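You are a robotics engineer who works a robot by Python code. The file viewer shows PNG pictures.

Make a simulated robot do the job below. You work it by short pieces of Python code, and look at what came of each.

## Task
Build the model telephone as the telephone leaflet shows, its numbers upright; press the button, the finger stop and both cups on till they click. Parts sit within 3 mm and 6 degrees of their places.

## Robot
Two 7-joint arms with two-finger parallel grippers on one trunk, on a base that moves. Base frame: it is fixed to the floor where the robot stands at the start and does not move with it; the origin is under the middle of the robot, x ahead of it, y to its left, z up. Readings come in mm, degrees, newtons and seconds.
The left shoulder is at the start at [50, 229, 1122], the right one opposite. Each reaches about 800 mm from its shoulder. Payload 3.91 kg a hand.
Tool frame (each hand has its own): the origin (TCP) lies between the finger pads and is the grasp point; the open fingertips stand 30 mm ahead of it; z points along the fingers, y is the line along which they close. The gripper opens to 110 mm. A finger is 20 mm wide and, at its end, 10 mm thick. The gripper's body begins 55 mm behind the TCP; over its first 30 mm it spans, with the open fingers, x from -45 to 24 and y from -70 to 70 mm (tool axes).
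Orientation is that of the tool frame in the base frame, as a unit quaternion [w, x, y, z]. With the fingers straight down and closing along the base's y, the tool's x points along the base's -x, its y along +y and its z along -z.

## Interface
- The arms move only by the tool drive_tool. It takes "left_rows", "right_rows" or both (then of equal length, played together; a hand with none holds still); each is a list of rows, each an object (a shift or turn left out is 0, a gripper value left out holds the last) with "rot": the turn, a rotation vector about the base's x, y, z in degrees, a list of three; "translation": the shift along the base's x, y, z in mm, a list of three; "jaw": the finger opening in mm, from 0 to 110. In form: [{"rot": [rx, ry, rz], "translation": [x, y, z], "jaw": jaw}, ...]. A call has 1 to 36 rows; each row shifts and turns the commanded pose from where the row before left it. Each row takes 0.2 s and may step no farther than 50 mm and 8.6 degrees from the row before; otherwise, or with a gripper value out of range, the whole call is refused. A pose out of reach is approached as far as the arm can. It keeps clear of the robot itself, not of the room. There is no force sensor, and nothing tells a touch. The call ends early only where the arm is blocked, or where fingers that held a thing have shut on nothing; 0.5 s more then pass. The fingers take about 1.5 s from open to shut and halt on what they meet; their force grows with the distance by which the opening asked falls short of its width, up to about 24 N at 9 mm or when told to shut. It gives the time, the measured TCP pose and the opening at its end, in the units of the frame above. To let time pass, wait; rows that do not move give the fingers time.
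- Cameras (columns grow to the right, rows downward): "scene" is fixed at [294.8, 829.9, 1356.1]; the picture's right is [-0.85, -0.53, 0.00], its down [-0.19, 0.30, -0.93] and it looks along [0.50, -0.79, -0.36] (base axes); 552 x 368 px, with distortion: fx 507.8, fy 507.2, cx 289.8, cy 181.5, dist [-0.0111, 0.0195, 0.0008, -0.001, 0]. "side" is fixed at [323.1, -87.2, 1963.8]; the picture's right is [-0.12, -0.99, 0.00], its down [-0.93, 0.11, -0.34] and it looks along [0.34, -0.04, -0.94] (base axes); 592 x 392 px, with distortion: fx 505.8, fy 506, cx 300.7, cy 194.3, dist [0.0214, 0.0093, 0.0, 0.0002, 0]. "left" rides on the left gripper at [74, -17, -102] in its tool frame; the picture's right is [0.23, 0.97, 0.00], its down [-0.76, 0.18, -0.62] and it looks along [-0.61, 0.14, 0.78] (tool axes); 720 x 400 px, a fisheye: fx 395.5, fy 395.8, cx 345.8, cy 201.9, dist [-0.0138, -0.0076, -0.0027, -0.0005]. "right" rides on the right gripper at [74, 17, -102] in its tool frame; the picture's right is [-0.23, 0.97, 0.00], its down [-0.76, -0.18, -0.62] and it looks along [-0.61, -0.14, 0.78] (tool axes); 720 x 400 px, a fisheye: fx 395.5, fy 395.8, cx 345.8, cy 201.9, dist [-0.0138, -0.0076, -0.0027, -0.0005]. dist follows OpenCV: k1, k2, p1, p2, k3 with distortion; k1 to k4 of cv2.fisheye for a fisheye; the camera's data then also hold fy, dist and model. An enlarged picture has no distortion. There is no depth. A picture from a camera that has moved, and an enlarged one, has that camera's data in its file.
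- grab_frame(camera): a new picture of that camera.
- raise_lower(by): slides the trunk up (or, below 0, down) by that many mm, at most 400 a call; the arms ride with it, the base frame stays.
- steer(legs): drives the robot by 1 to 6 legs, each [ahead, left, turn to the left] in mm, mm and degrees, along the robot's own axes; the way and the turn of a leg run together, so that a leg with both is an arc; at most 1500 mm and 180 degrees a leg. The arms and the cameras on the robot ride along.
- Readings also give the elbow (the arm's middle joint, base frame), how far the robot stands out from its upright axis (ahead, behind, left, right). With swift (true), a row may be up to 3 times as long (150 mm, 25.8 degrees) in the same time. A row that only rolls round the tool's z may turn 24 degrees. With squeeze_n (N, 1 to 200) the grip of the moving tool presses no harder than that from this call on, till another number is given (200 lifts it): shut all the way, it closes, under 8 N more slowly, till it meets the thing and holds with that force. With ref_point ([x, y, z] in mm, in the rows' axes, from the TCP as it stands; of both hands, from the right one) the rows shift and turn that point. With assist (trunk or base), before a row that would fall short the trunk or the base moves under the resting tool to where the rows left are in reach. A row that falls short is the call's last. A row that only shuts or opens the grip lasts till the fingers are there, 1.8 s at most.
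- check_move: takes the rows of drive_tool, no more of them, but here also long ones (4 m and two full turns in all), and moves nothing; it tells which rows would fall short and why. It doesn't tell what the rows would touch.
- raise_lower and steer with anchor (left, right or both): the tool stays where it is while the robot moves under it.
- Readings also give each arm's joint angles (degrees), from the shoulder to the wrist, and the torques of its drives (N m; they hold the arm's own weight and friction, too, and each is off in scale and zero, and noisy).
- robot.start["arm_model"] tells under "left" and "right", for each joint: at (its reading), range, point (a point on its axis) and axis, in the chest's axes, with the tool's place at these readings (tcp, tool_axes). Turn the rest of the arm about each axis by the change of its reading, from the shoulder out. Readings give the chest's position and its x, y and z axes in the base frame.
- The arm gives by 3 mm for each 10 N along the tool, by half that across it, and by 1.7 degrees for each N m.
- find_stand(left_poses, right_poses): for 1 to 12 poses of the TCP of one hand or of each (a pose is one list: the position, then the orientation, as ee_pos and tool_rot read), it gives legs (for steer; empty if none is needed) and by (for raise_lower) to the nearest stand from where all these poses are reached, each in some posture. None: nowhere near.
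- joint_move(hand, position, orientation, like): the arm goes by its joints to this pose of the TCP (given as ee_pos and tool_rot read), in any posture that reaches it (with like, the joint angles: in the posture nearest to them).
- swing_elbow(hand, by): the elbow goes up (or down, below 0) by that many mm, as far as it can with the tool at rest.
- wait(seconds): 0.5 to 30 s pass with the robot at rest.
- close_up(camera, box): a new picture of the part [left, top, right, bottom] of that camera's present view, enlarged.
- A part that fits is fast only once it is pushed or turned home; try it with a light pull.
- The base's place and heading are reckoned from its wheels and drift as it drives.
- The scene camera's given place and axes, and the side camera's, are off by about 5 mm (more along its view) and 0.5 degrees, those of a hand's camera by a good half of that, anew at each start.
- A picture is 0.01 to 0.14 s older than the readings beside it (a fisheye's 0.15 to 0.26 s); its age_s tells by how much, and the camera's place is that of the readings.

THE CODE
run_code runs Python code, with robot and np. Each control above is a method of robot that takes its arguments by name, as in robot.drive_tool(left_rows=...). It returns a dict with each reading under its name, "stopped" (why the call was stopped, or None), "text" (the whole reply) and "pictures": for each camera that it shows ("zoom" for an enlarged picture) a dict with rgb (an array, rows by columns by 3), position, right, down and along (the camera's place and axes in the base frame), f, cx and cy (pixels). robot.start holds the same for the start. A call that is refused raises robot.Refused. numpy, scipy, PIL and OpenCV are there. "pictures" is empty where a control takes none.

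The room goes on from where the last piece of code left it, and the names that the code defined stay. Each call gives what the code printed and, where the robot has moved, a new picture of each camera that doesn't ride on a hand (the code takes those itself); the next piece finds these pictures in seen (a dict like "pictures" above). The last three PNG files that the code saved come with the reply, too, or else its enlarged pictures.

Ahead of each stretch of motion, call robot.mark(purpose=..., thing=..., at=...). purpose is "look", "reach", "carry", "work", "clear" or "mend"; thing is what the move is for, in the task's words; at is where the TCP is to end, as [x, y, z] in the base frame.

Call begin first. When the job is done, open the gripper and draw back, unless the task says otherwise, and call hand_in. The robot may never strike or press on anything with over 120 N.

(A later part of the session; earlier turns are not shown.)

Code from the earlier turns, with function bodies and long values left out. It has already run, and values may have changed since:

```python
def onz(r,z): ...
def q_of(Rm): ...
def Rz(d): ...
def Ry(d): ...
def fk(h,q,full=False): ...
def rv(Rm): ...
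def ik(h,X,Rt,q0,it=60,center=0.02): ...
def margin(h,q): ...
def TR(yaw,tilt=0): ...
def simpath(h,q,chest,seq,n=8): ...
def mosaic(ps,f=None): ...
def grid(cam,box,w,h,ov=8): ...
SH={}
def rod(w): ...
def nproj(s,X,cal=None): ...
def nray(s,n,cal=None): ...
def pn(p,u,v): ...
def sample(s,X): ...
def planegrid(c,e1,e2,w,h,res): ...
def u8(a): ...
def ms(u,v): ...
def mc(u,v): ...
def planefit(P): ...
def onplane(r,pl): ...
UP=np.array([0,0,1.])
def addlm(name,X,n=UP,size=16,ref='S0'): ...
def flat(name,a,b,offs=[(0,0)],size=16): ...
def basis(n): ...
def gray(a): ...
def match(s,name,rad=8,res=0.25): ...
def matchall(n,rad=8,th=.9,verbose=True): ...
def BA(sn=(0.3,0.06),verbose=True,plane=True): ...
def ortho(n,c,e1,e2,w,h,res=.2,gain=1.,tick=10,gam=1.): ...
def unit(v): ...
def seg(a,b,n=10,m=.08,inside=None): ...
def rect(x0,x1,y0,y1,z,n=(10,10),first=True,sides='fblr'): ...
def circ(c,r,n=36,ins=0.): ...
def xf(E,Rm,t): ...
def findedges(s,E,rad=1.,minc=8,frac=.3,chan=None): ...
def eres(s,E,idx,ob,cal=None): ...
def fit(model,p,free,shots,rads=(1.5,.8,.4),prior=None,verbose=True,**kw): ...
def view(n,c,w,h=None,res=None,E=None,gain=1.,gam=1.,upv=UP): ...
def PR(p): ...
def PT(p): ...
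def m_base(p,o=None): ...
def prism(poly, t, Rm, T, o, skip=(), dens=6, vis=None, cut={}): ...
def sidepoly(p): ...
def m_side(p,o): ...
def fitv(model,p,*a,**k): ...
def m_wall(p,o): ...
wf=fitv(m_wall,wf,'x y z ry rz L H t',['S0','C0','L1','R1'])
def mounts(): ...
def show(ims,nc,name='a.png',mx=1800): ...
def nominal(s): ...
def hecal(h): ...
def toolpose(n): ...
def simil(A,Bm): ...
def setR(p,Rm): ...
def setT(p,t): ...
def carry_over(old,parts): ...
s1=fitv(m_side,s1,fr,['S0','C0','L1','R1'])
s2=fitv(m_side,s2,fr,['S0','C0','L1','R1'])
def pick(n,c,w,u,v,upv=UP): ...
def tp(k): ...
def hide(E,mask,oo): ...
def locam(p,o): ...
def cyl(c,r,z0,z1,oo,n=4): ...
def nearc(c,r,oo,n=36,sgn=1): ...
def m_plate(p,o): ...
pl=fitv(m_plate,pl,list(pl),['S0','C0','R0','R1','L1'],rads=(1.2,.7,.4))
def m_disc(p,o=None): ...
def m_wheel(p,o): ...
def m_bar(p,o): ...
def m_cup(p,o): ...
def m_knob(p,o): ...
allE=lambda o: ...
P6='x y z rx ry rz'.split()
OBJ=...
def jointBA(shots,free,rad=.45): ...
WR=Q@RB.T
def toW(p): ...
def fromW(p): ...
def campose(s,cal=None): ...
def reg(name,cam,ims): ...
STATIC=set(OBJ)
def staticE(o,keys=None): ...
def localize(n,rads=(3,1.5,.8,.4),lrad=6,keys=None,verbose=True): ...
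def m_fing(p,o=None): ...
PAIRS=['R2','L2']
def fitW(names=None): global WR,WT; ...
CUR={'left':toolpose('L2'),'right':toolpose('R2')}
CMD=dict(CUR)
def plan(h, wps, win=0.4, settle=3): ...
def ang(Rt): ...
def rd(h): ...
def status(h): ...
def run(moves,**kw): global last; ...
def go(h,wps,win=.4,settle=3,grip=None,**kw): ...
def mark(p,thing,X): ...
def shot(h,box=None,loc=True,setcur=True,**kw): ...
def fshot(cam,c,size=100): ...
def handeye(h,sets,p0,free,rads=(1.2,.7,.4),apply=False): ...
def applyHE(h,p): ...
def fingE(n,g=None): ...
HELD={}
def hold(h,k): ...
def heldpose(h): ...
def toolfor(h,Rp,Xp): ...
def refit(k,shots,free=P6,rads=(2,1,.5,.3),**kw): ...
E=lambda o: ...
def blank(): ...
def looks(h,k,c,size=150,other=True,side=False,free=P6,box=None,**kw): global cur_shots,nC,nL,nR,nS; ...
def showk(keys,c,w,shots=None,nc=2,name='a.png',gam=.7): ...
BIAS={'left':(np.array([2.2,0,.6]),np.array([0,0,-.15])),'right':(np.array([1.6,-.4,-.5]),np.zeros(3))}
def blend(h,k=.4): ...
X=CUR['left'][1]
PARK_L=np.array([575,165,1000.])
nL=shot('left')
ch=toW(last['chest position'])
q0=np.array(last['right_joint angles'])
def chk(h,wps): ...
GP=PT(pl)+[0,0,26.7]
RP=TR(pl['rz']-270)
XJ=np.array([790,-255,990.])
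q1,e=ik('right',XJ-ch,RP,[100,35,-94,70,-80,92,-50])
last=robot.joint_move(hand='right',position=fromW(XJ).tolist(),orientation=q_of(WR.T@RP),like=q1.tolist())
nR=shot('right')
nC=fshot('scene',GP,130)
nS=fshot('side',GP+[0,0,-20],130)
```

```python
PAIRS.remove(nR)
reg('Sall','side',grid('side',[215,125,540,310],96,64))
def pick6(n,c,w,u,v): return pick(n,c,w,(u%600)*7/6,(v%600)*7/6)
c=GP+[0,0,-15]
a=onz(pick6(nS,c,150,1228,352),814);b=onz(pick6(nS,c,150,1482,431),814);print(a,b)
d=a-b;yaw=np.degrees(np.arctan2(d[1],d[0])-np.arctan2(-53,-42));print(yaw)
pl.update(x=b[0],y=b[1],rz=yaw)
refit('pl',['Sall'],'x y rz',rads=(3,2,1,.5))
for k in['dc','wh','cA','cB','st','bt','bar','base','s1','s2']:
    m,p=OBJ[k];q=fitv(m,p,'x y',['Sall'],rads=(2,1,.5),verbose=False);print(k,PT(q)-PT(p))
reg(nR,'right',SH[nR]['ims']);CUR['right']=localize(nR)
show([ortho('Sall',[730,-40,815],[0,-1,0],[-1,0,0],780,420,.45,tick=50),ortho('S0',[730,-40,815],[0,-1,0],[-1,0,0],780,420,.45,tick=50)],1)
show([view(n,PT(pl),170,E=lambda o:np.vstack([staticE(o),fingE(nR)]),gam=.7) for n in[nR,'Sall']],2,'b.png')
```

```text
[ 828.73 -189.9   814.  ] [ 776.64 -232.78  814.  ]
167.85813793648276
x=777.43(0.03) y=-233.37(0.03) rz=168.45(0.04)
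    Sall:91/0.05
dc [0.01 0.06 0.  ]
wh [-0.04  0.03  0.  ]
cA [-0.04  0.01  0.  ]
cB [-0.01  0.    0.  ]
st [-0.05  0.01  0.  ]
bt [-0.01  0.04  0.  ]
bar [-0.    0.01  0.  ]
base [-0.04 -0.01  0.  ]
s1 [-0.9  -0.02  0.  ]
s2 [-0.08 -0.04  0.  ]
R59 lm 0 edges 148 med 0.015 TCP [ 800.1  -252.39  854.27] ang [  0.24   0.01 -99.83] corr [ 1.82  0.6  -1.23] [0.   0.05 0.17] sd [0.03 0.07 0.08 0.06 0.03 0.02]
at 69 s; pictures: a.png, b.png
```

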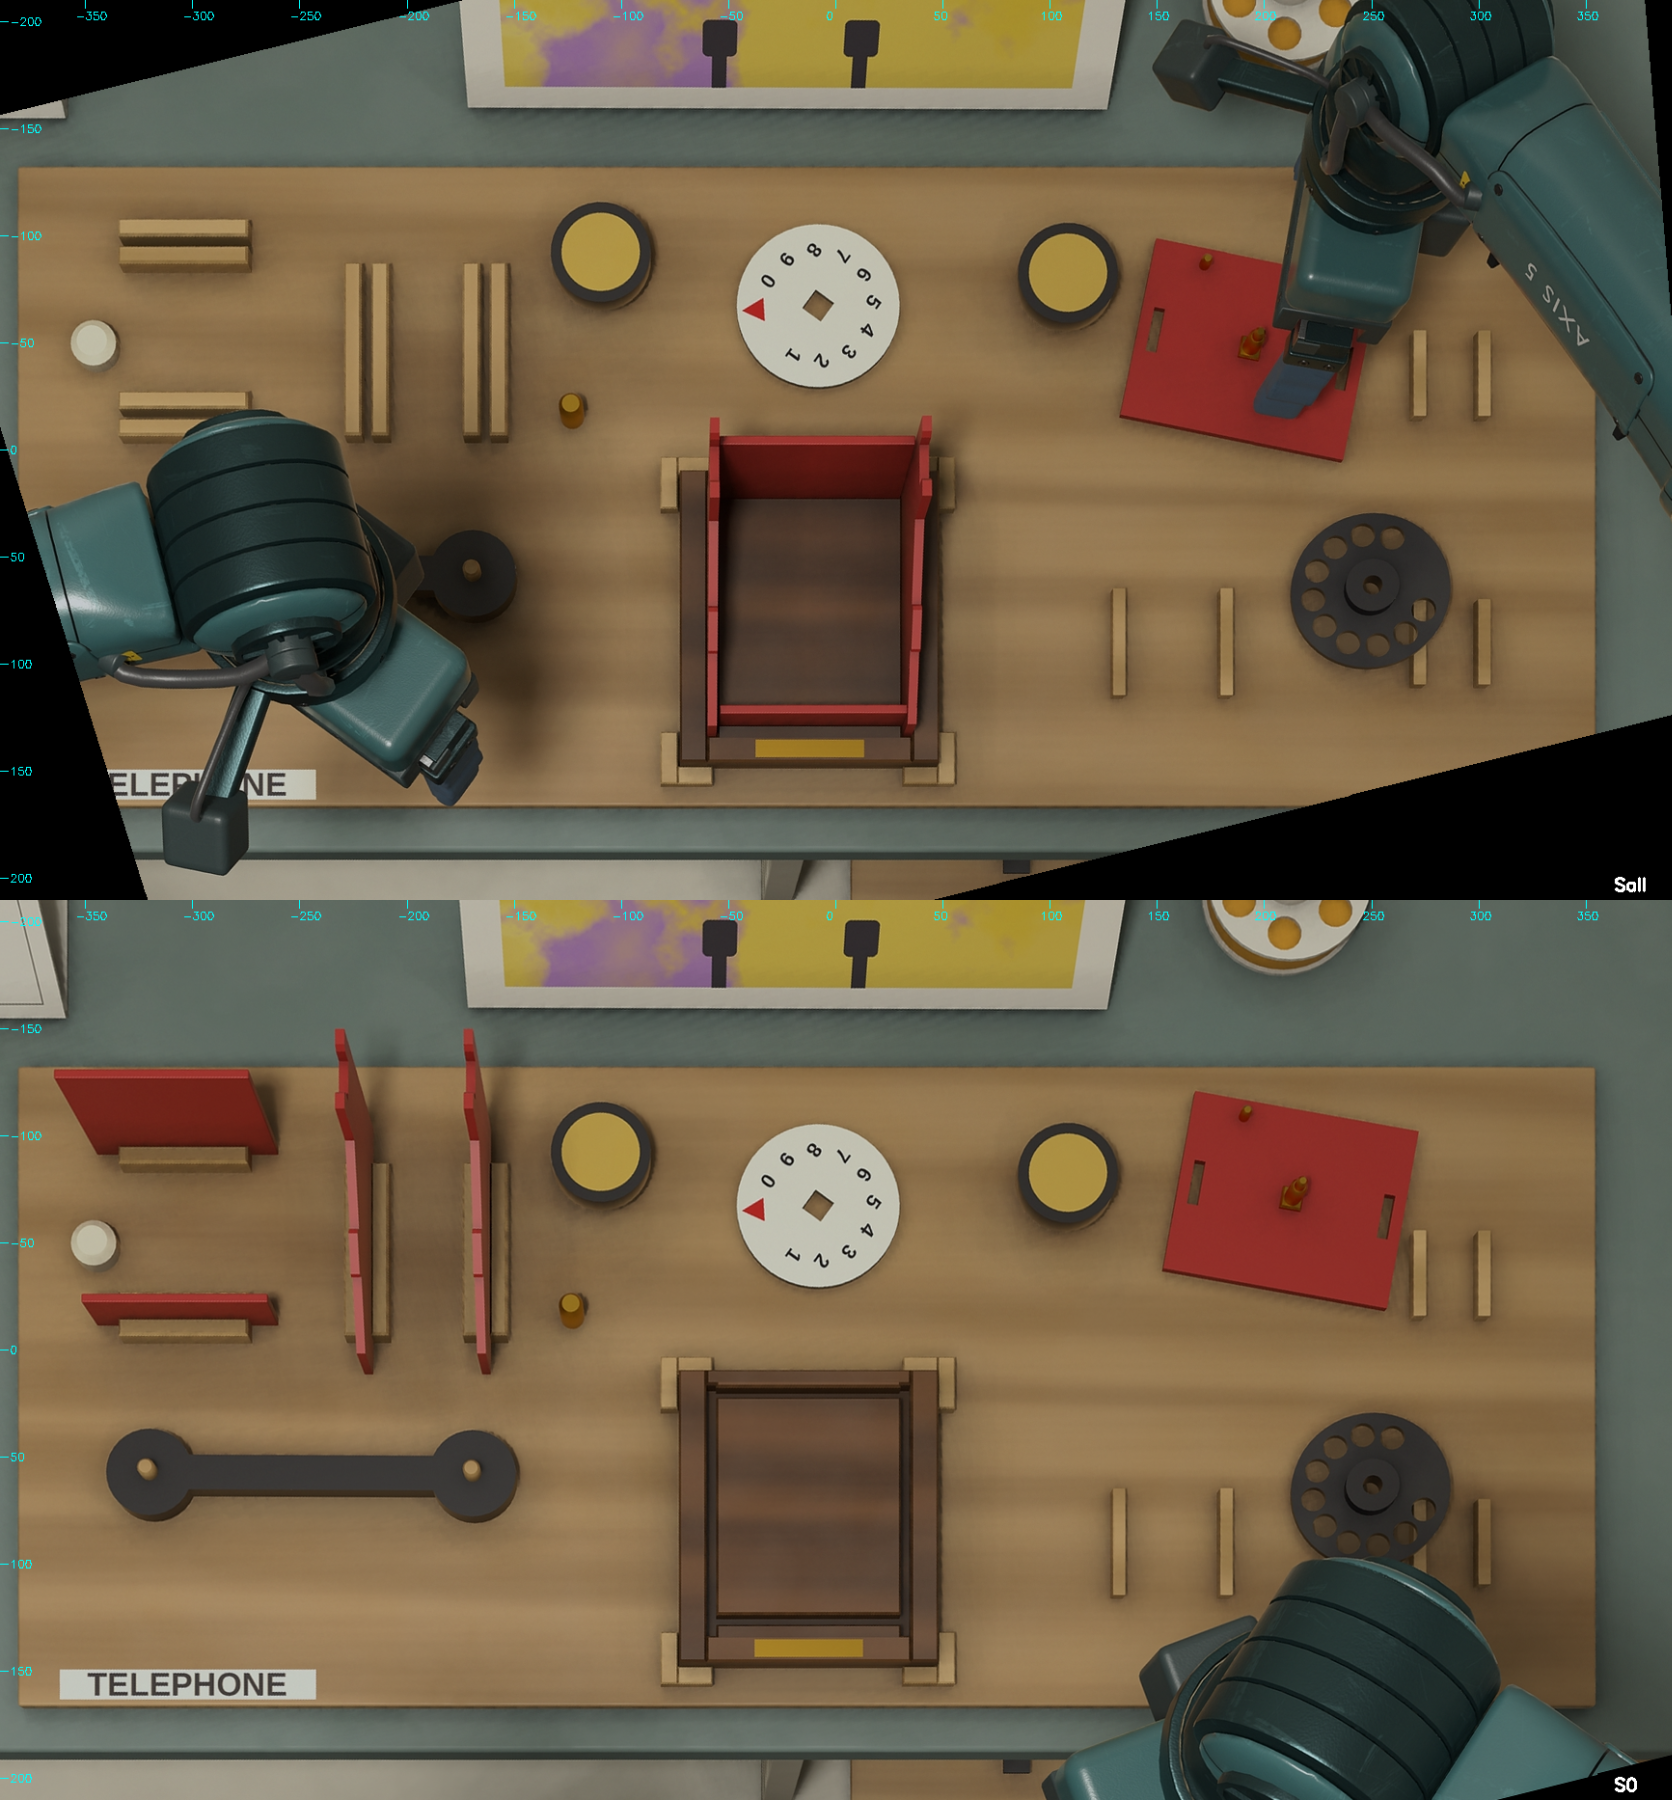

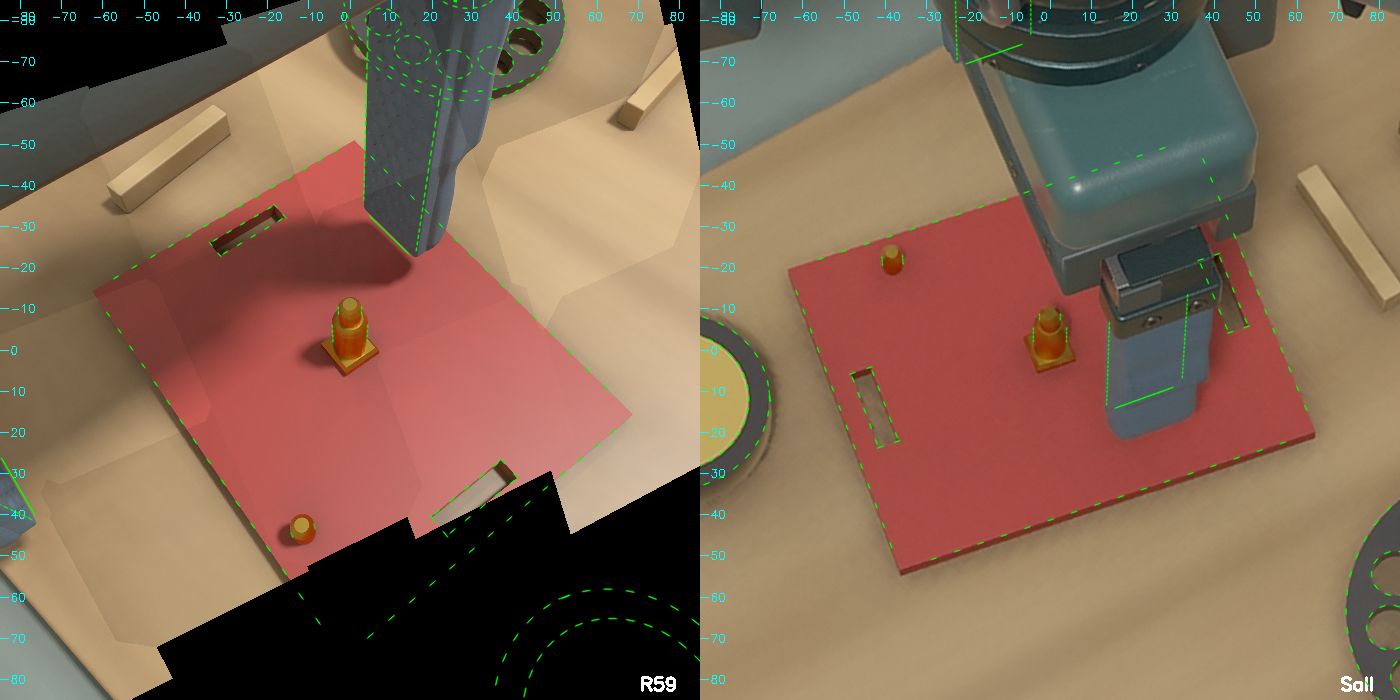

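```python
p0=dict(x=.6,y=0,z=-1.2,rx=0,ry=0,rz=0,d=.72,w=19.47,w2=19.47,sx=0,sp=0)
p,mod=handeye('right',[('R1','R1',110.),(nR,nR,98.),('Sall',nR,98.)],p0,'x y z rx ry rz w w2 d')
p,mod=handeye('right',[('R1','R1',110.),(nR,nR,98.),('Sall',nR,98.)],p0,'x y z rx ry rz')
pHE=p
def m_boss(p,o):
    oo=PR(p).T@(o-PT(p))
    return xf(np.vstack([rect(-p['b'],p['b'],-p['b'],p['b'],p['h'],(6,6)),rect(-p['b'],p['b'],-p['b'],p['b'],0,(6,6),False),circ([0,0,p['ht']],p['rt'],16),circ([p['px'],p['py'],p['hp']],p['rt'],16)]),PR(p),PT(p))
bs=dict({k:pl[k] for k in P6+['px','py']},b=5,h=2.5,ht=22,rt=1.5,hp=8)
bs=fit(m_boss,bs,'b h ht rt hp',[nR,'Sall'],rads=(.5,.3,.2))
Rt,X=toolpose(nR)
show([view(nR,PT(pl)+[0,0,8],28,E=lambda o:m_boss(bs,o)),view(nR,PT(pl)+[0,0,8],28),view('Sall',X+Rt@[0,49,15],50,E=lambda o:mod(pHE,o),gam=.6) if (Rt@[0,49,0])[0]<0 else view('Sall',X+Rt@[0,-49,15],50,E=lambda o:mod(pHE,o),gam=.6),view('L53',[633,-72.5,868],36)],2)
```

```text
x=0.34(0.06) y=0.11(0.03) z=-0.63(0.11) rx=0.02(0.04) ry=-0.06(0.07) rz=0.02(0.05) w=20.01(0.09) w2=20.07(0.08) d=0.95(0.04)
    R1:87/0.02 R59:99/0.01 Sall:35/0.02
x=0.47(0.05) y=0.21(0.03) z=-1.18(0.05) rx=0.06(0.05) ry=-0.10(0.10) rz=0.01(0.05)
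    R1:98/0.06 R59:99/0.05 Sall:36/0.05
b=5.02(0.03) h=1.72(0.12) ht=21.97(0.09) rt=1.49(0.03) hp=8.21(0.24)
    R59:61/0.02 Sall:55/0.09
at 69 s; pictures: a.png
```

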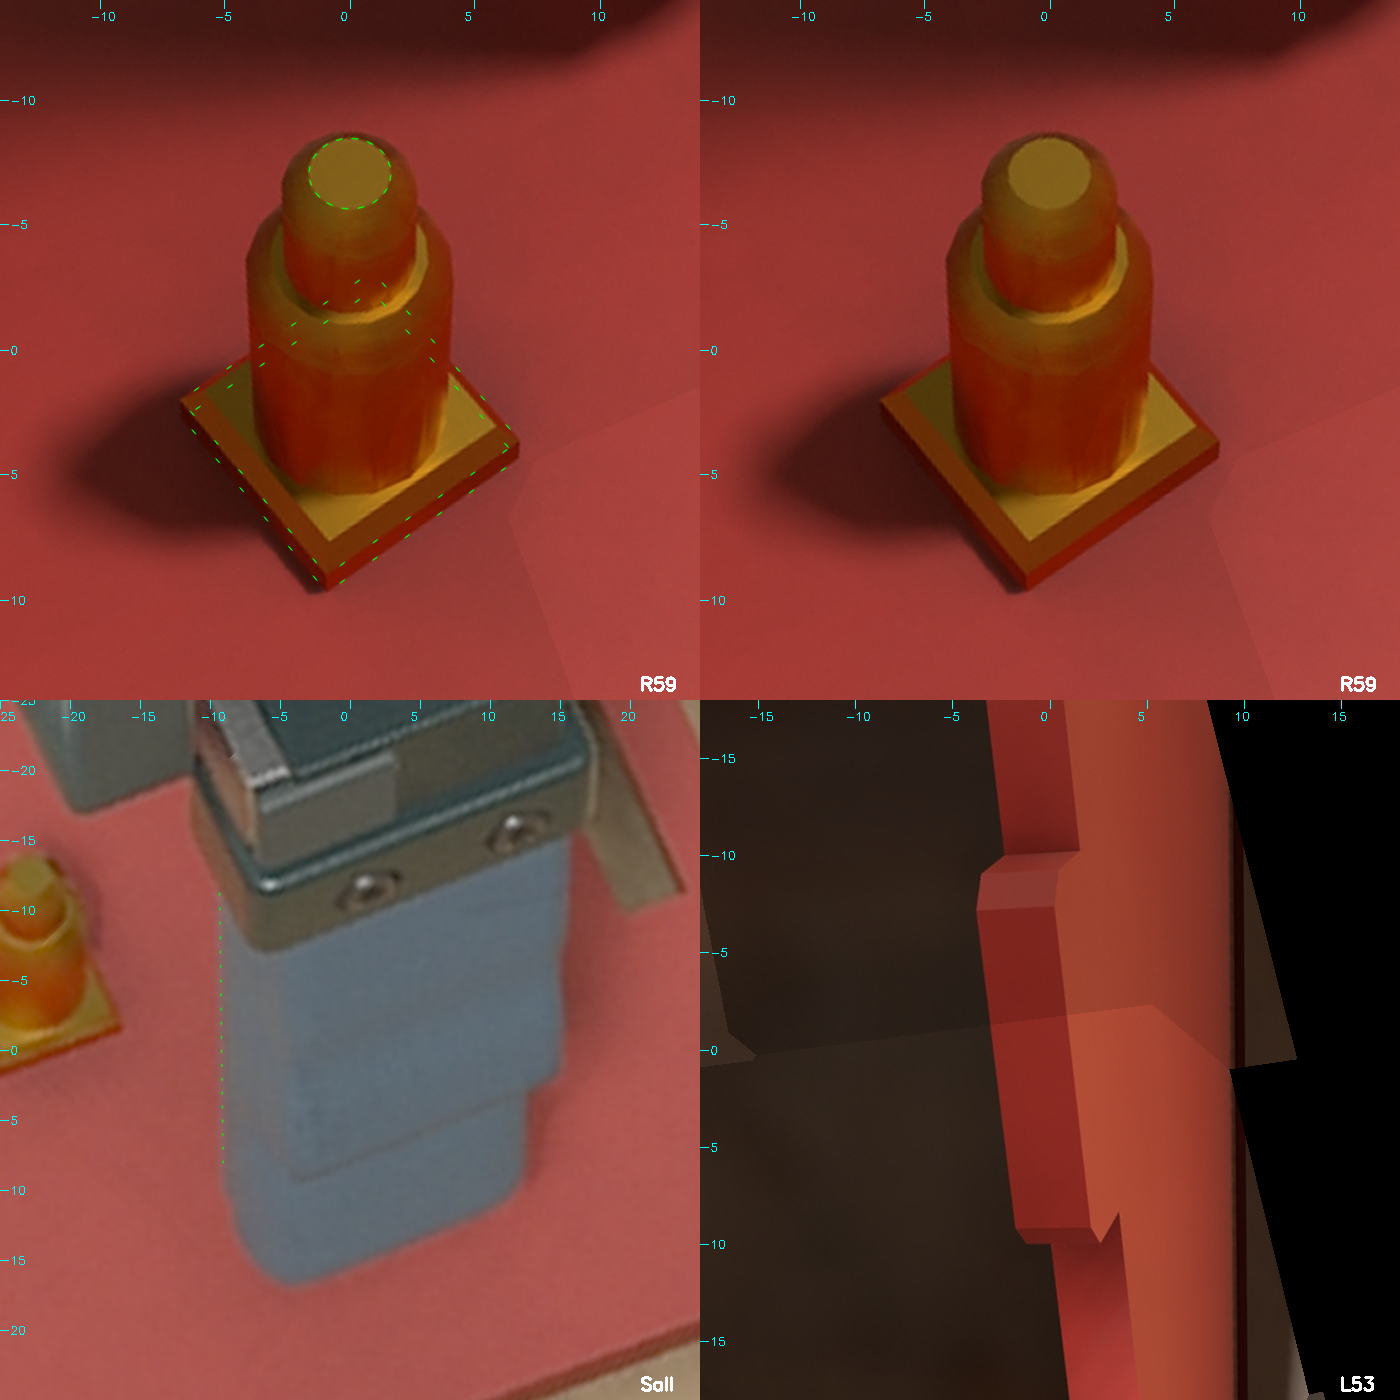

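```python
applyHE('right',dict(x=.38,y=.14,z=-.8,rx=.03,ry=-.07,rz=.02))
def sidepoly(p):
    L=p['L']/2;sl=np.radians(p['sl']);u=np.array([np.cos(sl),np.sin(sl)]);n=np.array([-u[1],u[0]]);A=np.array([-L,p['hf']]);kx=L-p['tw']
    t0=A+u*p['t0'];t1=A+u*p['t1'];c=p['c'];h=p['th']
    return [(-L,0),(-L+12,0),(L-8,0),(L,0),(L,p['H']),(L-6,p['H']),(L-8,p['H']-3),(L-8,p['hn']),(kx+8,p['hn']),(kx+8,p['H']-3),(kx+6,p['H']),(kx,p['H']),(kx,p['hf']+(kx+L)*np.tan(sl)),t1,t1+n*(h-c),t1+n*h-u*c,t0+n*h+u*c,t0+n*(h-c),t0,A]
def m_side(p,o):
    P=np.array(sidepoly(p),float);oo=locam(p,o)
    E=prism(P,p['t'],PR(p),PT(p),o,skip=(0,1,2,5,9),dens=[3,0,2,16,2,0,2,4,2,0,2,8,10,3,1,5,1,3,10,8],vis=p.get('vis'))
    X=[]
    for i in(11,12,14,15,16,17,19):
        f=[np.array([(b-a)[1],-(b-a)[0]])@(oo[[0,2]]-a)>0 for a,b in((P[i-1],P[i]),(P[i],P[(i+1)%20]))]
        X.append(hide(seg([P[i,0],-2,P[i,1]],[P[i,0],2,P[i,1]],2,m=.35),np.full(2,any(f)),oo))
    return np.vstack([E,xf(np.vstack(X),PR(p),PT(p))])
for s in(s1,s2): s['c']=1.2
OBJ['s1']=(m_side,s1);OBJ['s2']=(m_side,s2)
q=fitv(m_side,dict(s2,x=777.42,y=123.27,z=810,rx=0,ry=0,rz=0),'x t0 t1 c th',['S0','C0','L1','R1','L2','L3'],rads=(.8,.5,.3))
q2=fitv(m_side,dict(s1,x=777.43,y=178.28,z=810,rx=0,ry=0,rz=0),'x t0 t1 c th',['S0','C0','L1','R1','L2','L3','L18'],rads=(.8,.5,.3))
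for s in(s1,s2): s.update({k:(q[k]+q2[k])/2 for k in('t0','t1','c')})
# battens as further fixed marks
def m_bat(p,o):
    oo=locam(p,o);E=[rect(-p['a'],p['a'],-p['b'],p['b'],p['h'],(8,2))]
    return xf(np.vstack(E),PR(p),PT(p))
for i,(x,y,a) in enumerate([(766,-313,19),(766,-343,19),(641,-172.5,24),(641,-222.5,24),(641,-343,19)]):
    b=dict(x=x,y=y,z=810,rx=0,ry=0,rz=0,a=a,b=2.5,h=8)
    b=fit(m_bat,b,'x y a b h',['S0','C0','R0','R1','R2','L1'],rads=(1.5,1,.5,.3),minc=5);OBJ['bat%d'%i]=(m_bat,b);STATIC.add('bat%d'%i)
refit('s1',['Sall',nC]);refit('s2',['Sall',nC])
GP=PT(pl)+[0,0,26.7];RP=TR(pl['rz']-270)
mark('mend','dial plate',GP)
go('right',[dict(X=GP+[0,0,9],R=RP,v=50)])
nR=shot('right');PAIRS.append(nR);nS=fshot('side',PT(pl),130);q=fitv(m_plate,pl,'x y rz',[nS],rads=(2,1,.5))
show([view(n,PT(pl),170,E=lambda o:np.vstack([staticE(o),fingE(nR)]),gam=.7) for n in[nR,nS]],2)
```

```text
x=777.42(0.02) t0=33.00(0.04) t1=53.06(0.04) c=1.50(0.05) th=5.95(0.04)
    S0:144/0.03 C0:141/0.03 L1:136/0.09 R1:141/0.03 L2:137/0.06 L3:93/0.02
x=777.44(0.01) t0=32.98(0.03) t1=53.04(0.03) c=1.51(0.04) th=5.99(0.03)
    S0:142/0.04 C0:144/0.03 L1:134/0.04 R1:139/0.02 L2:137/0.03 L3:100/0.02 L18:94/0.02
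x=764.94(0.06) y=-311.72(0.03) a=19.89(0.05) b=2.92(0.02) h=7.64(0.05)
    S0:20/0.06 C0:19/0.06 R0:5/0.06 R1:20/0.01 R2:20/0.03 L1:20/0.04
x=766.03(0.08) y=-341.64(0.03) a=18.65(0.08) b=2.88(0.02) h=7.80(0.06)
    S0:18/0.02 C0:19/0.08 R0:2/0.15 R1:19/0.02 R2:19/0.07 L1:18/0.02
x=639.88(0.06) y=-171.71(0.02) a=24.75(0.05) b=2.87(0.02) h=7.61(0.08)
    S0:20/0.02 C0:18/0.09 R0:20/0.02 R1:20/0.03 R2:20/0.02 L1:10/0.02
x=639.94(0.04) y=-221.71(0.02) a=24.83(0.03) b=2.86(0.02) h=7.56(0.06)
    S0:20/0.01 C0:19/0.09 R0:20/0.03 R1:20/0.02 R2:20/0.02 L1:20/0.02
x=639.87(0.05) y=-341.63(0.02) a=19.79(0.05) b=2.87(0.02) h=7.82(0.05)
    S0:20/0.04 C0:18/0.04 R0:19/0.04 R1:20/0.01 R2:20/0.01 L1:14/0.04
x=651.85(0.12) y=17.93(0.06) z=815.95(0.06) rx=-0.01(0.06) ry=-0.01(0.09) rz=-0.05(0.04)
    Sall:121/0.04 C60:55/0.02
x=652.64(0.11) y=-72.49(0.06) z=815.93(0.04) rx=-0.01(0.06) ry=-0.04(0.10) rz=0.10(0.03)
    Sall:137/0.04 C60:49/0.02
right t 71.1 stopped None read [ 776.01 -233.17  848.16] read-cmd [-0.81  0.5  -0.47] gap 98.1 q [87.1, 35.5, -101.3, 72.0, -88.3, 77.0, -41.6] tau [13.08, 0.91, 4.43, -1.78, -0.04, 0.09, -0.15] chest 1121.1
R62 lm 0 edges 149 med 0.021 TCP [ 777.41 -233.39  848.66] ang [  -0.07    0.03 -101.72] corr [ 0.47 -0.91  0.66] [-0.1   0.16  0.14] sd [0.03 0.05 0.07 0.06 0.04 0.02]
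   actual-cmd [0.59 0.28 0.03] [0.17 0.04 0.24]  actual-aim [-0.02 -0.02 -1.04] [-0.07  0.03 -0.17]
x=777.38(0.04) y=-233.40(0.03) rz=168.48(0.05)
    S63:71/0.05
at 71 s; pictures: scene, side, a.png
```

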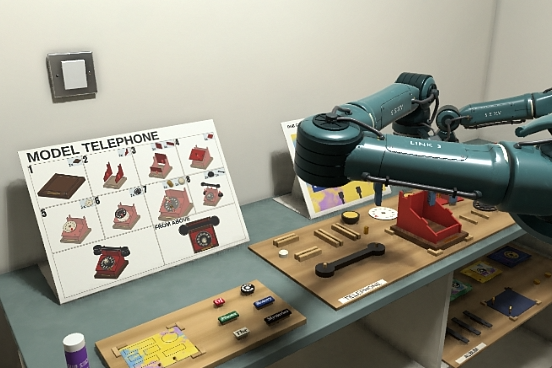

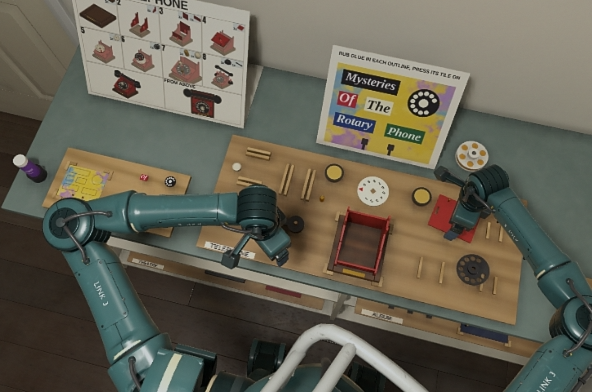

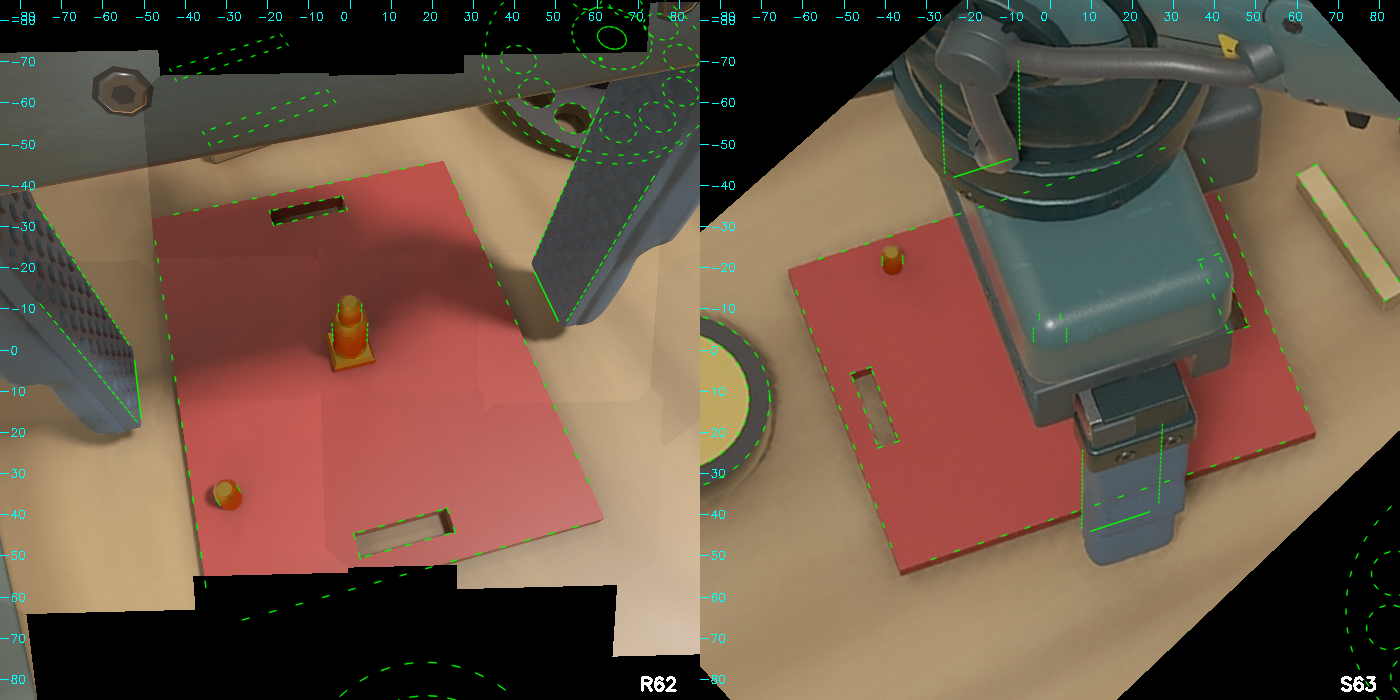

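```python
mark('reach','dial plate',GP);BIAS['right']=(np.array([.6,.3,.8]),np.array([.15,0,.3]));blend('right')
go('right',[dict(X=GP+[0,0,-.3],R=RP,v=30)],grip=0,settle=2)
nR=shot('right',keys=STATIC-{'pl'},loc=False);Rt,X=localize(nR);CUR['right']=(Rt,X);hold('right','pl');print(HELD['right'][2])
NV=Ry(-25)@UP
def plate_target():
    P=[PT(s)+PR(s)@(np.array([-57.5,0,30])+Ry(-25)@[43,0,4]) for s in(s1,s2)]
    y=unit(P[0]-P[1]);x=Ry(-25)@[1.,0,0];x=unit(x-y*(x@y));return np.array([x,y,np.cross(x,y)]).T,(P[0]+P[1])/2,np.linalg.norm(P[0]-P[1])
RT,XT,dd=plate_target();print(XT,dd,np.degrees(rv(Ry(25)@RT)))
def tf(h,yaw,tilt,X): return toolfor(h,Ry(-tilt)@Rz(yaw),X)
wps=[dict(X=X+[0,0,45],v=90),dict(tf('right',-95,12,[660,-205,915]),w=42),dict(tf('right',-8,25,[597,-70,928]),w=42),dict(toolfor('right',RT,XT+45*NV),v=110),dict(toolfor('right',RT,XT+10*NV),v=65)]
r=chk('right',wps);print(len(plan('right',wps)[0]))
show([view(nR,PT(pl),170,E=lambda o:np.vstack([staticE(o),fingE(nR)]),gam=.7)],1)
```

```text
right t 73.3 stopped None read [ 775.44 -233.06  838.86] read-cmd [-1.4   0.59 -1.2 ] gap 83.1 q [86.2, 35.3, -101.4, 71.7, -88.7, 76.1, -41.6] tau [12.87, 0.63, 4.15, -1.32, -0.08, 0.07, -0.08] chest 1121.1
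R64 lm 0 edges 127 med 0.035 TCP [ 777.57 -232.85  840.05] ang [   0.07    0.08 -101.76] corr [ 1.65  0.28 -0.21] [-0.04  0.11 -0.03] sd [0.03 0.05 0.08 0.07 0.05 0.03]
[-0.56  0.02 26.05]
[632.01 -27.28 867.73] 90.47216003955073 [ 0.22 -0.    0.43]
every row is in reach
35
at 73 s; pictures: scene, side, a.png
```

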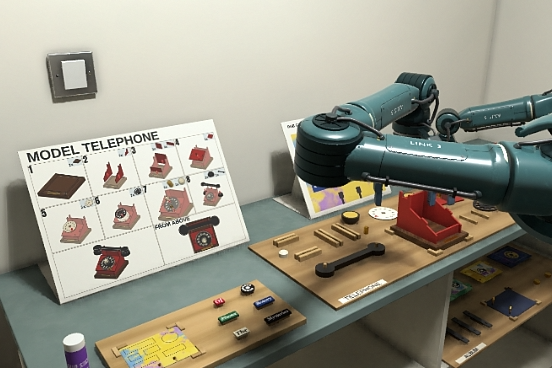

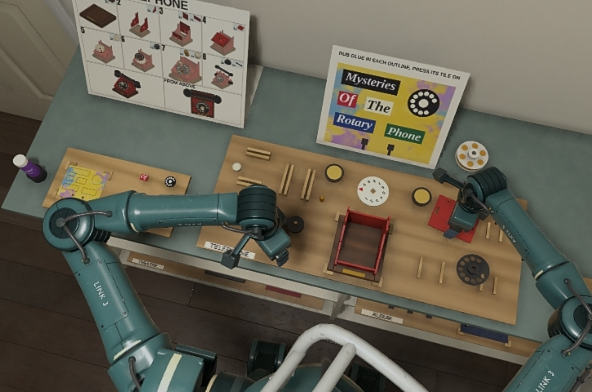

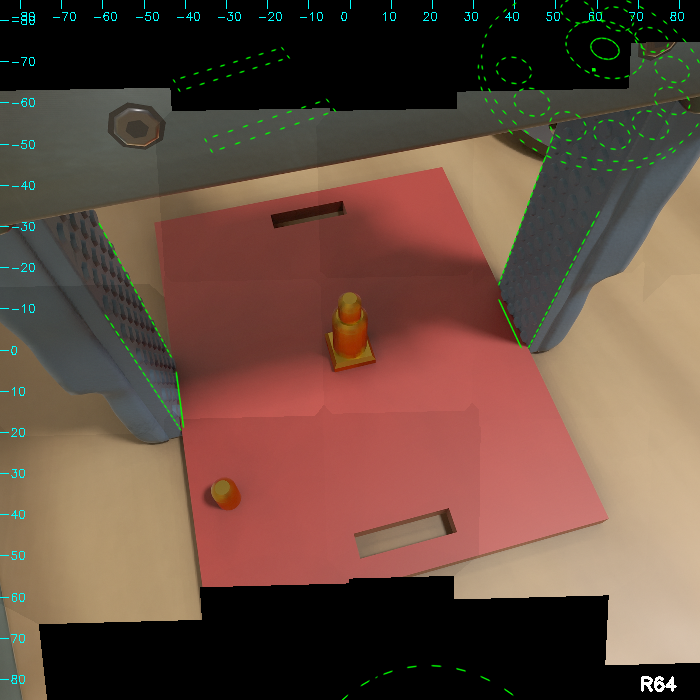

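```python
mark('carry','dial plate',toolfor('right',RT,XT)['X'])
go('right',wps)
looks('right','pl',XT,size=150,other=False,side=True);PAIRS.append(cur_shots[0])
def relto(p,Rm,X): print('rel',Rm.T@(PT(p)-X),np.degrees(rv(Rm.T@PR(p))));return Rm.T@(PT(p)-X)
relto(pl,RT,XT)
showk(['pl','s1','s2','base'],XT,170,nc=3)
```

```text
right t 80.4 stopped None read [616.79 -28.89 899.48] read-cmd [ 0.76 -0.15 -0.92] gap 83.1 q [100.8, 19.2, -110.3, 120.4, -115.0, 76.0, -163.3] tau [10.08, 1.6, 4.39, -1.16, -0.38, 0.2, -0.12] chest 1121.4
R65 lm 5 edges 236 med 0.044 TCP [616.42 -28.92 900.88] ang [  0.38 -25.1   90.28] corr [ 0.57 -1.22  0.27] [ 0.01 -0.13  0.14] sd [0.03 0.02 0.04 0.01 0.01 0.01]
   actual-cmd [ 0.4  -0.18  0.47] [-0.01 -0.15 -0.06]  actual-aim [-0.33 -0.99  0.49] [ 0.2  -0.01 -0.02]
pred {'x': 627.45, 'y': -28.2, 'z': 877.29, 'rx': 0.44, 'ry': -25.01, 'rz': 0.52}
x=627.46(0.02) y=-28.17(0.02) z=877.24(0.02) rx=0.44(0.03) ry=-25.09(0.07) rz=0.43(0.04)
    R65:98/0.03 C66:86/0.04 S67:64/0.05
rel [-0.11 -0.85 10.54] [ 0.18 -0.09 -0.19]
at 80 s; pictures: scene, side, a.png
```

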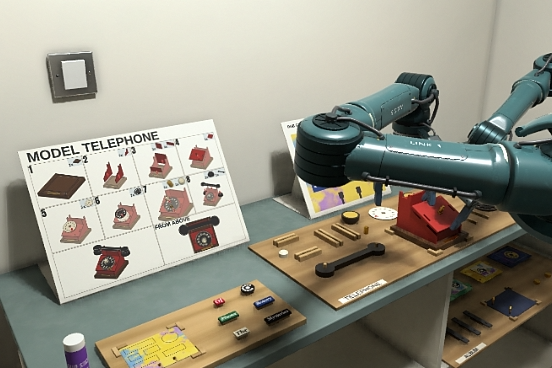

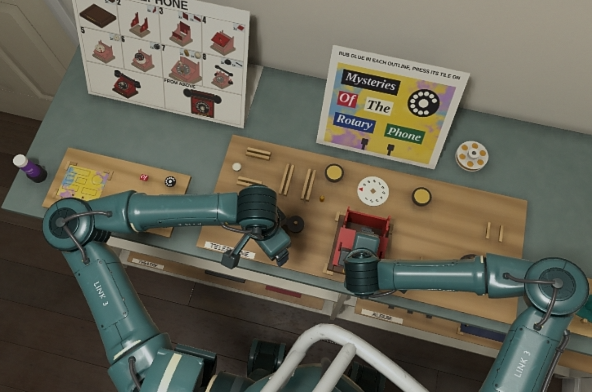

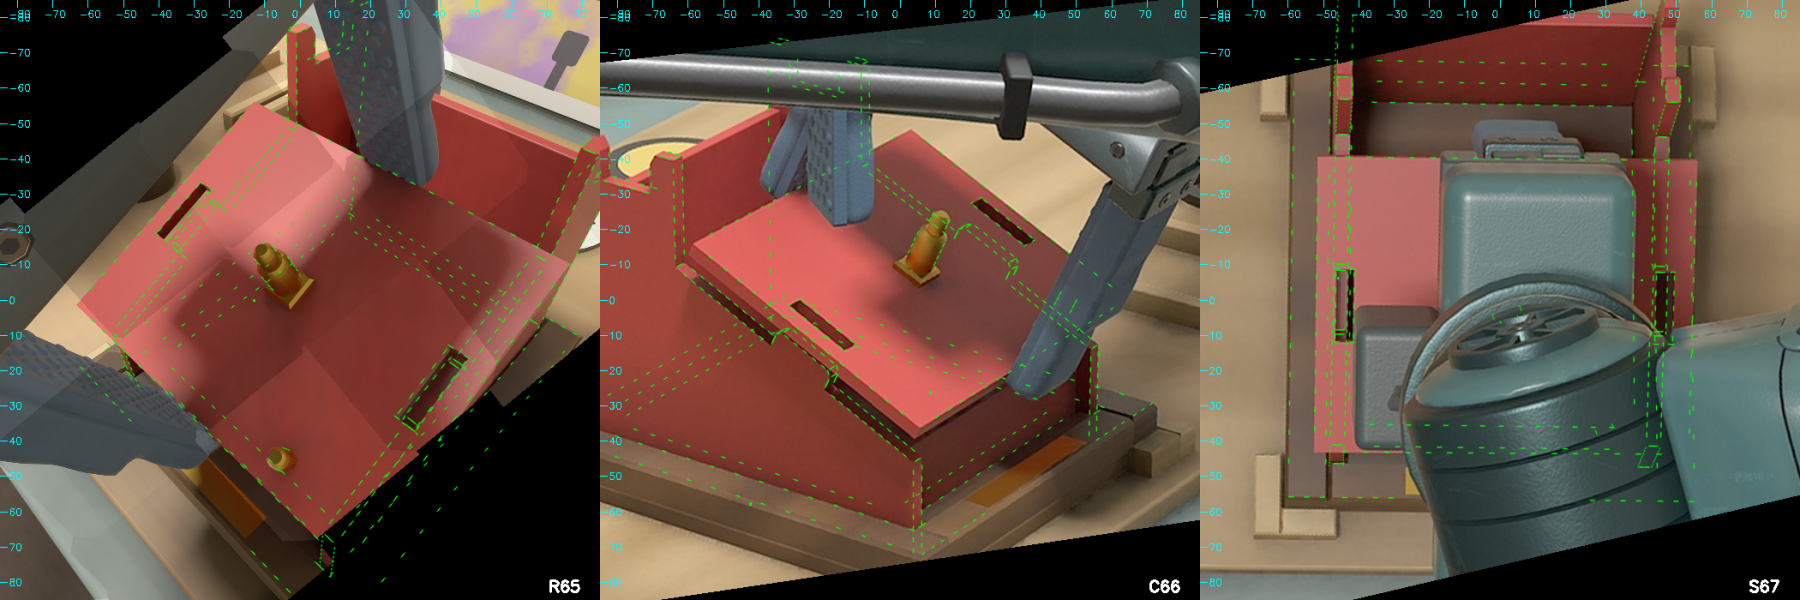

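```python
hold('right','pl');blend('right',.3)
go('right',[dict(toolfor('right',RT,XT+6.8*NV),v=10)],win=.2)
looks('right','pl',XT,size=130,other=False,side=True,rads=(1,.5,.3));e=relto(pl,RT,XT);blank()
```

```text
right t 81.7 stopped None read [618.29 -28.33 897.58] read-cmd [ 0.61 -0.41  0.6 ] gap 83.1 q [100.4, 19.0, -110.6, 119.7, -115.0, 75.6, -164.2] tau [10.1, 0.36, 4.57, -1.63, -0.38, 0.2, -0.09] chest 1121.4
R68 lm 4 edges 240 med 0.044 TCP [618.19 -28.5  897.26] ang [  0.2  -24.78  90.79] corr [-1.22 -0.36 -0.  ] [ 0.07 -0.07  0.08] sd [0.03 0.02 0.04 0.01 0.01 0.01]
   actual-cmd [ 0.51 -0.59  0.28] [-0.11  0.12  0.41]  actual-aim [ 0.05 -0.55 -0.29] [-0.15  0.23  0.37]
pred {'x': 629.08, 'y': -27.83, 'z': 873.55, 'rx': 0.26, 'ry': -24.77, 'rz': 0.94}
x=629.10(0.02) y=-27.79(0.02) z=873.54(0.02) rx=0.25(0.03) ry=-24.76(0.06) rz=0.92(0.04)
    R68:98/0.03 C69:81/0.03 S70:69/0.06
rel [-0.18 -0.48  6.5 ] [0.01 0.24 0.38]
at 82 s; pictures: scene, side, a.png
```

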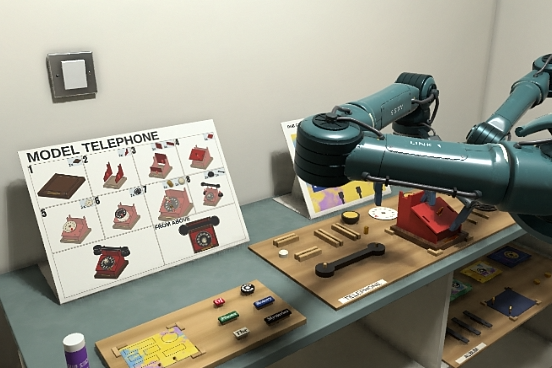

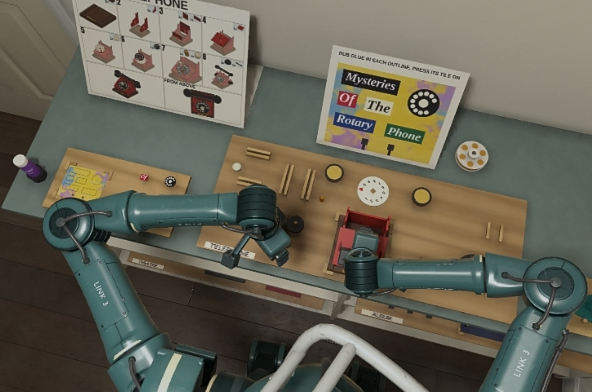

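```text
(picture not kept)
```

```python
hold('right','pl')
go('right',[dict(toolfor('right',RT@Rz(.2),XT+6.3*NV+[0,.1,0]),T=.3),dict(toolfor('right',RT@Rz(.2),XT+4*NV+[0,.1,0]),v=6)],win=.2)
looks('right','pl',XT,size=130,other=False,side=True,rads=(1.5,.8,.3));e=relto(pl,RT,XT)
showk(['pl','s1','s2','base'],XT,170,nc=3)
```

```text
right t 83.4 stopped None read [618.87 -27.89 893.38] read-cmd [ 0.08 -0.59 -1.37] gap 83.1 q [100.1, 18.5, -110.8, 119.1, -115.2, 75.7, -163.7] tau [10.06, 1.63, 4.45, -1.13, -0.35, 0.17, -0.1] chest 1121.4
R71 lm 3 edges 241 med 0.074 TCP [619.31 -27.71 894.79] ang [  0.28 -24.74  90.31] corr [1.31 0.25 0.16] [0.39 0.08 0.24] sd [0.03 0.03 0.04 0.02 0.02 0.01]
   actual-cmd [ 0.51 -0.41  0.04] [0.09 0.4  0.15]  actual-aim [ 0.    0.18 -0.24] [ 0.21  0.28 -0.26]
pred {'x': 630.21, 'y': -26.97, 'z': 871.06, 'rx': 0.33, 'ry': -24.72, 'rz': 0.45}
x=630.26(0.03) y=-26.50(0.03) z=870.86(0.02) rx=0.02(0.03) ry=-24.70(0.07) rz=0.36(0.04)
    R71:80/0.06 C72:84/0.02 S73:67/0.10
rel [-0.25  0.8   3.58] [-0.2   0.3  -0.08]
at 83 s; pictures: scene, side, a.png
```

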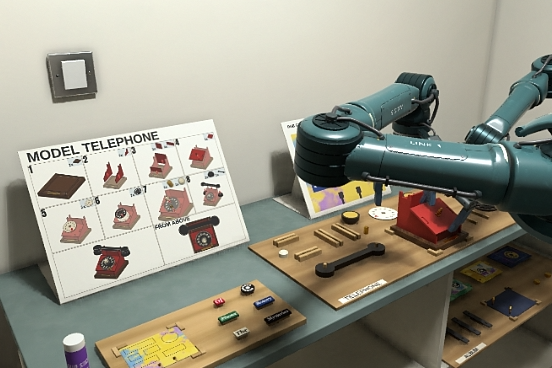

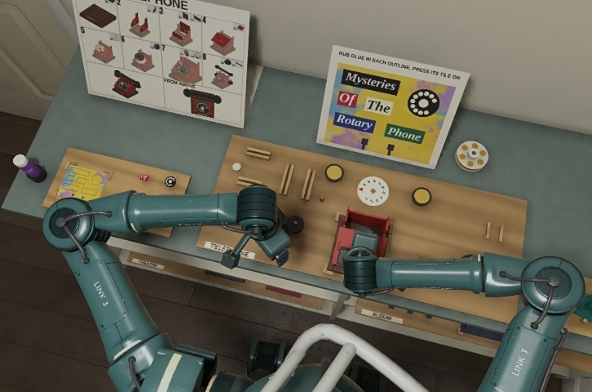

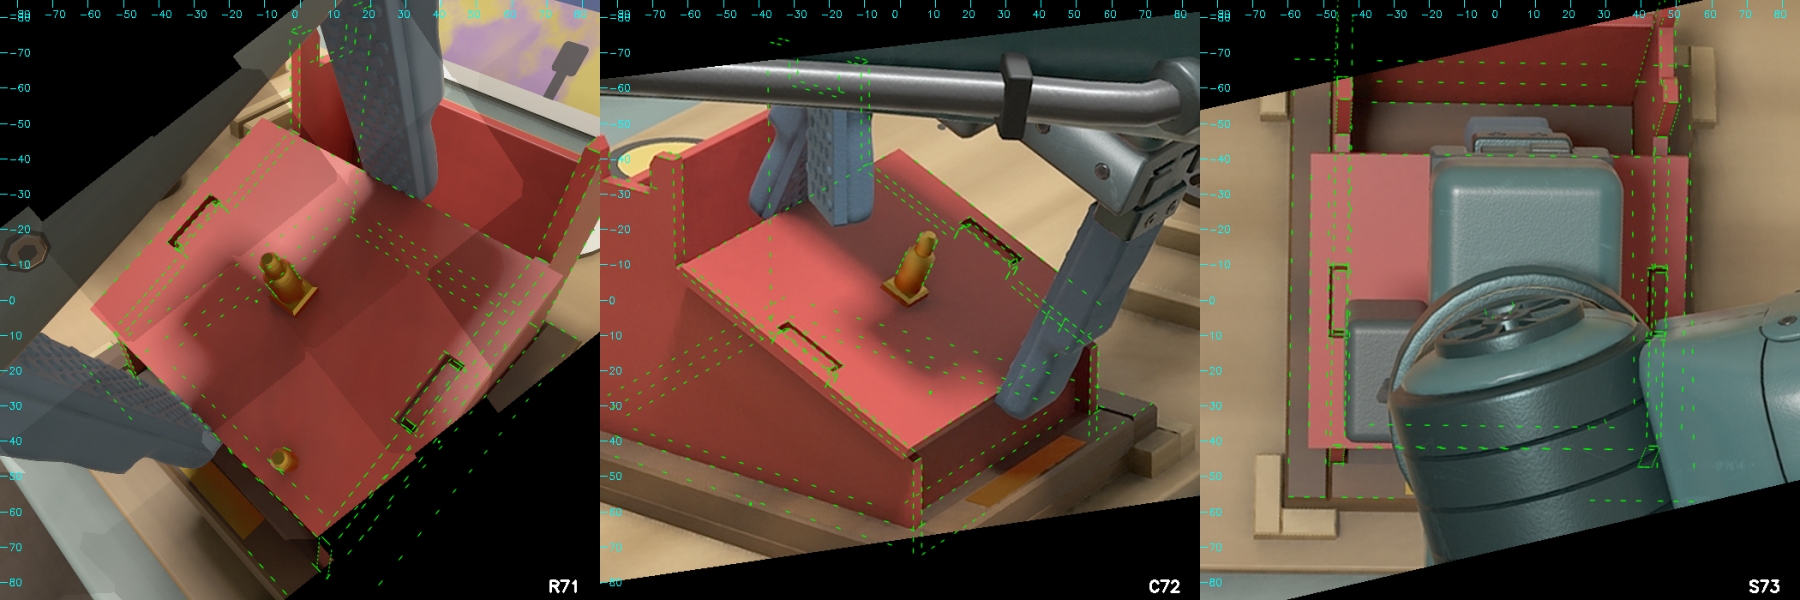

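```python
hold('right','pl')
go('right',[dict(toolfor('right',RT,XT-.4*NV+[0,.25,0]),v=8)],win=.2)
STATIC-={'s1','s2'}
looks('right','pl',XT,size=170,other=False,side=True,rads=(1.5,.8,.3));e=relto(pl,RT,XT)
refit('s1',cur_shots,rads=(1.5,.8,.3));refit('s2',cur_shots,rads=(1.5,.8,.3));STATIC|={'s1','s2'}
showk(None,XT,170,nc=3)
```

```text
right t 84.9 stopped None read [620.01 -27.79 891.78] read-cmd [-0.58  0.15  0.59] gap 83.1 q [99.8, 18.6, -111.3, 119.1, -116.5, 75.2, -163.7] tau [10.39, 1.24, 4.09, -1.41, -0.46, 0.2, -0.14] chest 1121.4
R74 lm 3 edges 111 med 0.039 TCP [621.08 -27.81 891.8 ] ang [  0.32 -25.35  90.77] corr [ 0.63 -0.21 -0.02] [ 0.14 -0.07  0.09] sd [0.04 0.12 0.05 0.03 0.02 0.02]
   actual-cmd [0.49 0.12 0.61] [-0.22  0.09  0.4 ]  actual-aim [-0.03  0.53  0.57] [-0.31 -0.31  0.25]
pred {'x': 632.27, 'y': -26.58, 'z': 867.99, 'rx': 0.06, 'ry': -25.31, 'rz': 0.81}
x=632.28(0.03) y=-26.91(0.03) z=868.10(0.03) rx=0.30(0.04) ry=-25.39(0.08) rz=0.87(0.05)
    R74:92/0.06 C75:73/0.04 S76:62/0.09
rel [0.41 0.38 0.22] [ 0.04 -0.39  0.31]
x=652.03(0.04) y=17.97(0.05) z=815.93(0.03) rx=0.08(0.05) ry=0.05(0.04) rz=0.01(0.03)
    R74:55/0.03 C75:81/0.03 S76:85/0.06
x=652.97(0.05) y=-72.53(0.05) z=815.89(0.05) rx=-0.07(0.04) ry=-0.01(0.06) rz=0.16(0.03)
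    R74:89/0.03 C75:43/0.03 S76:76/0.08
at 85 s; pictures: scene, side, a.png
```

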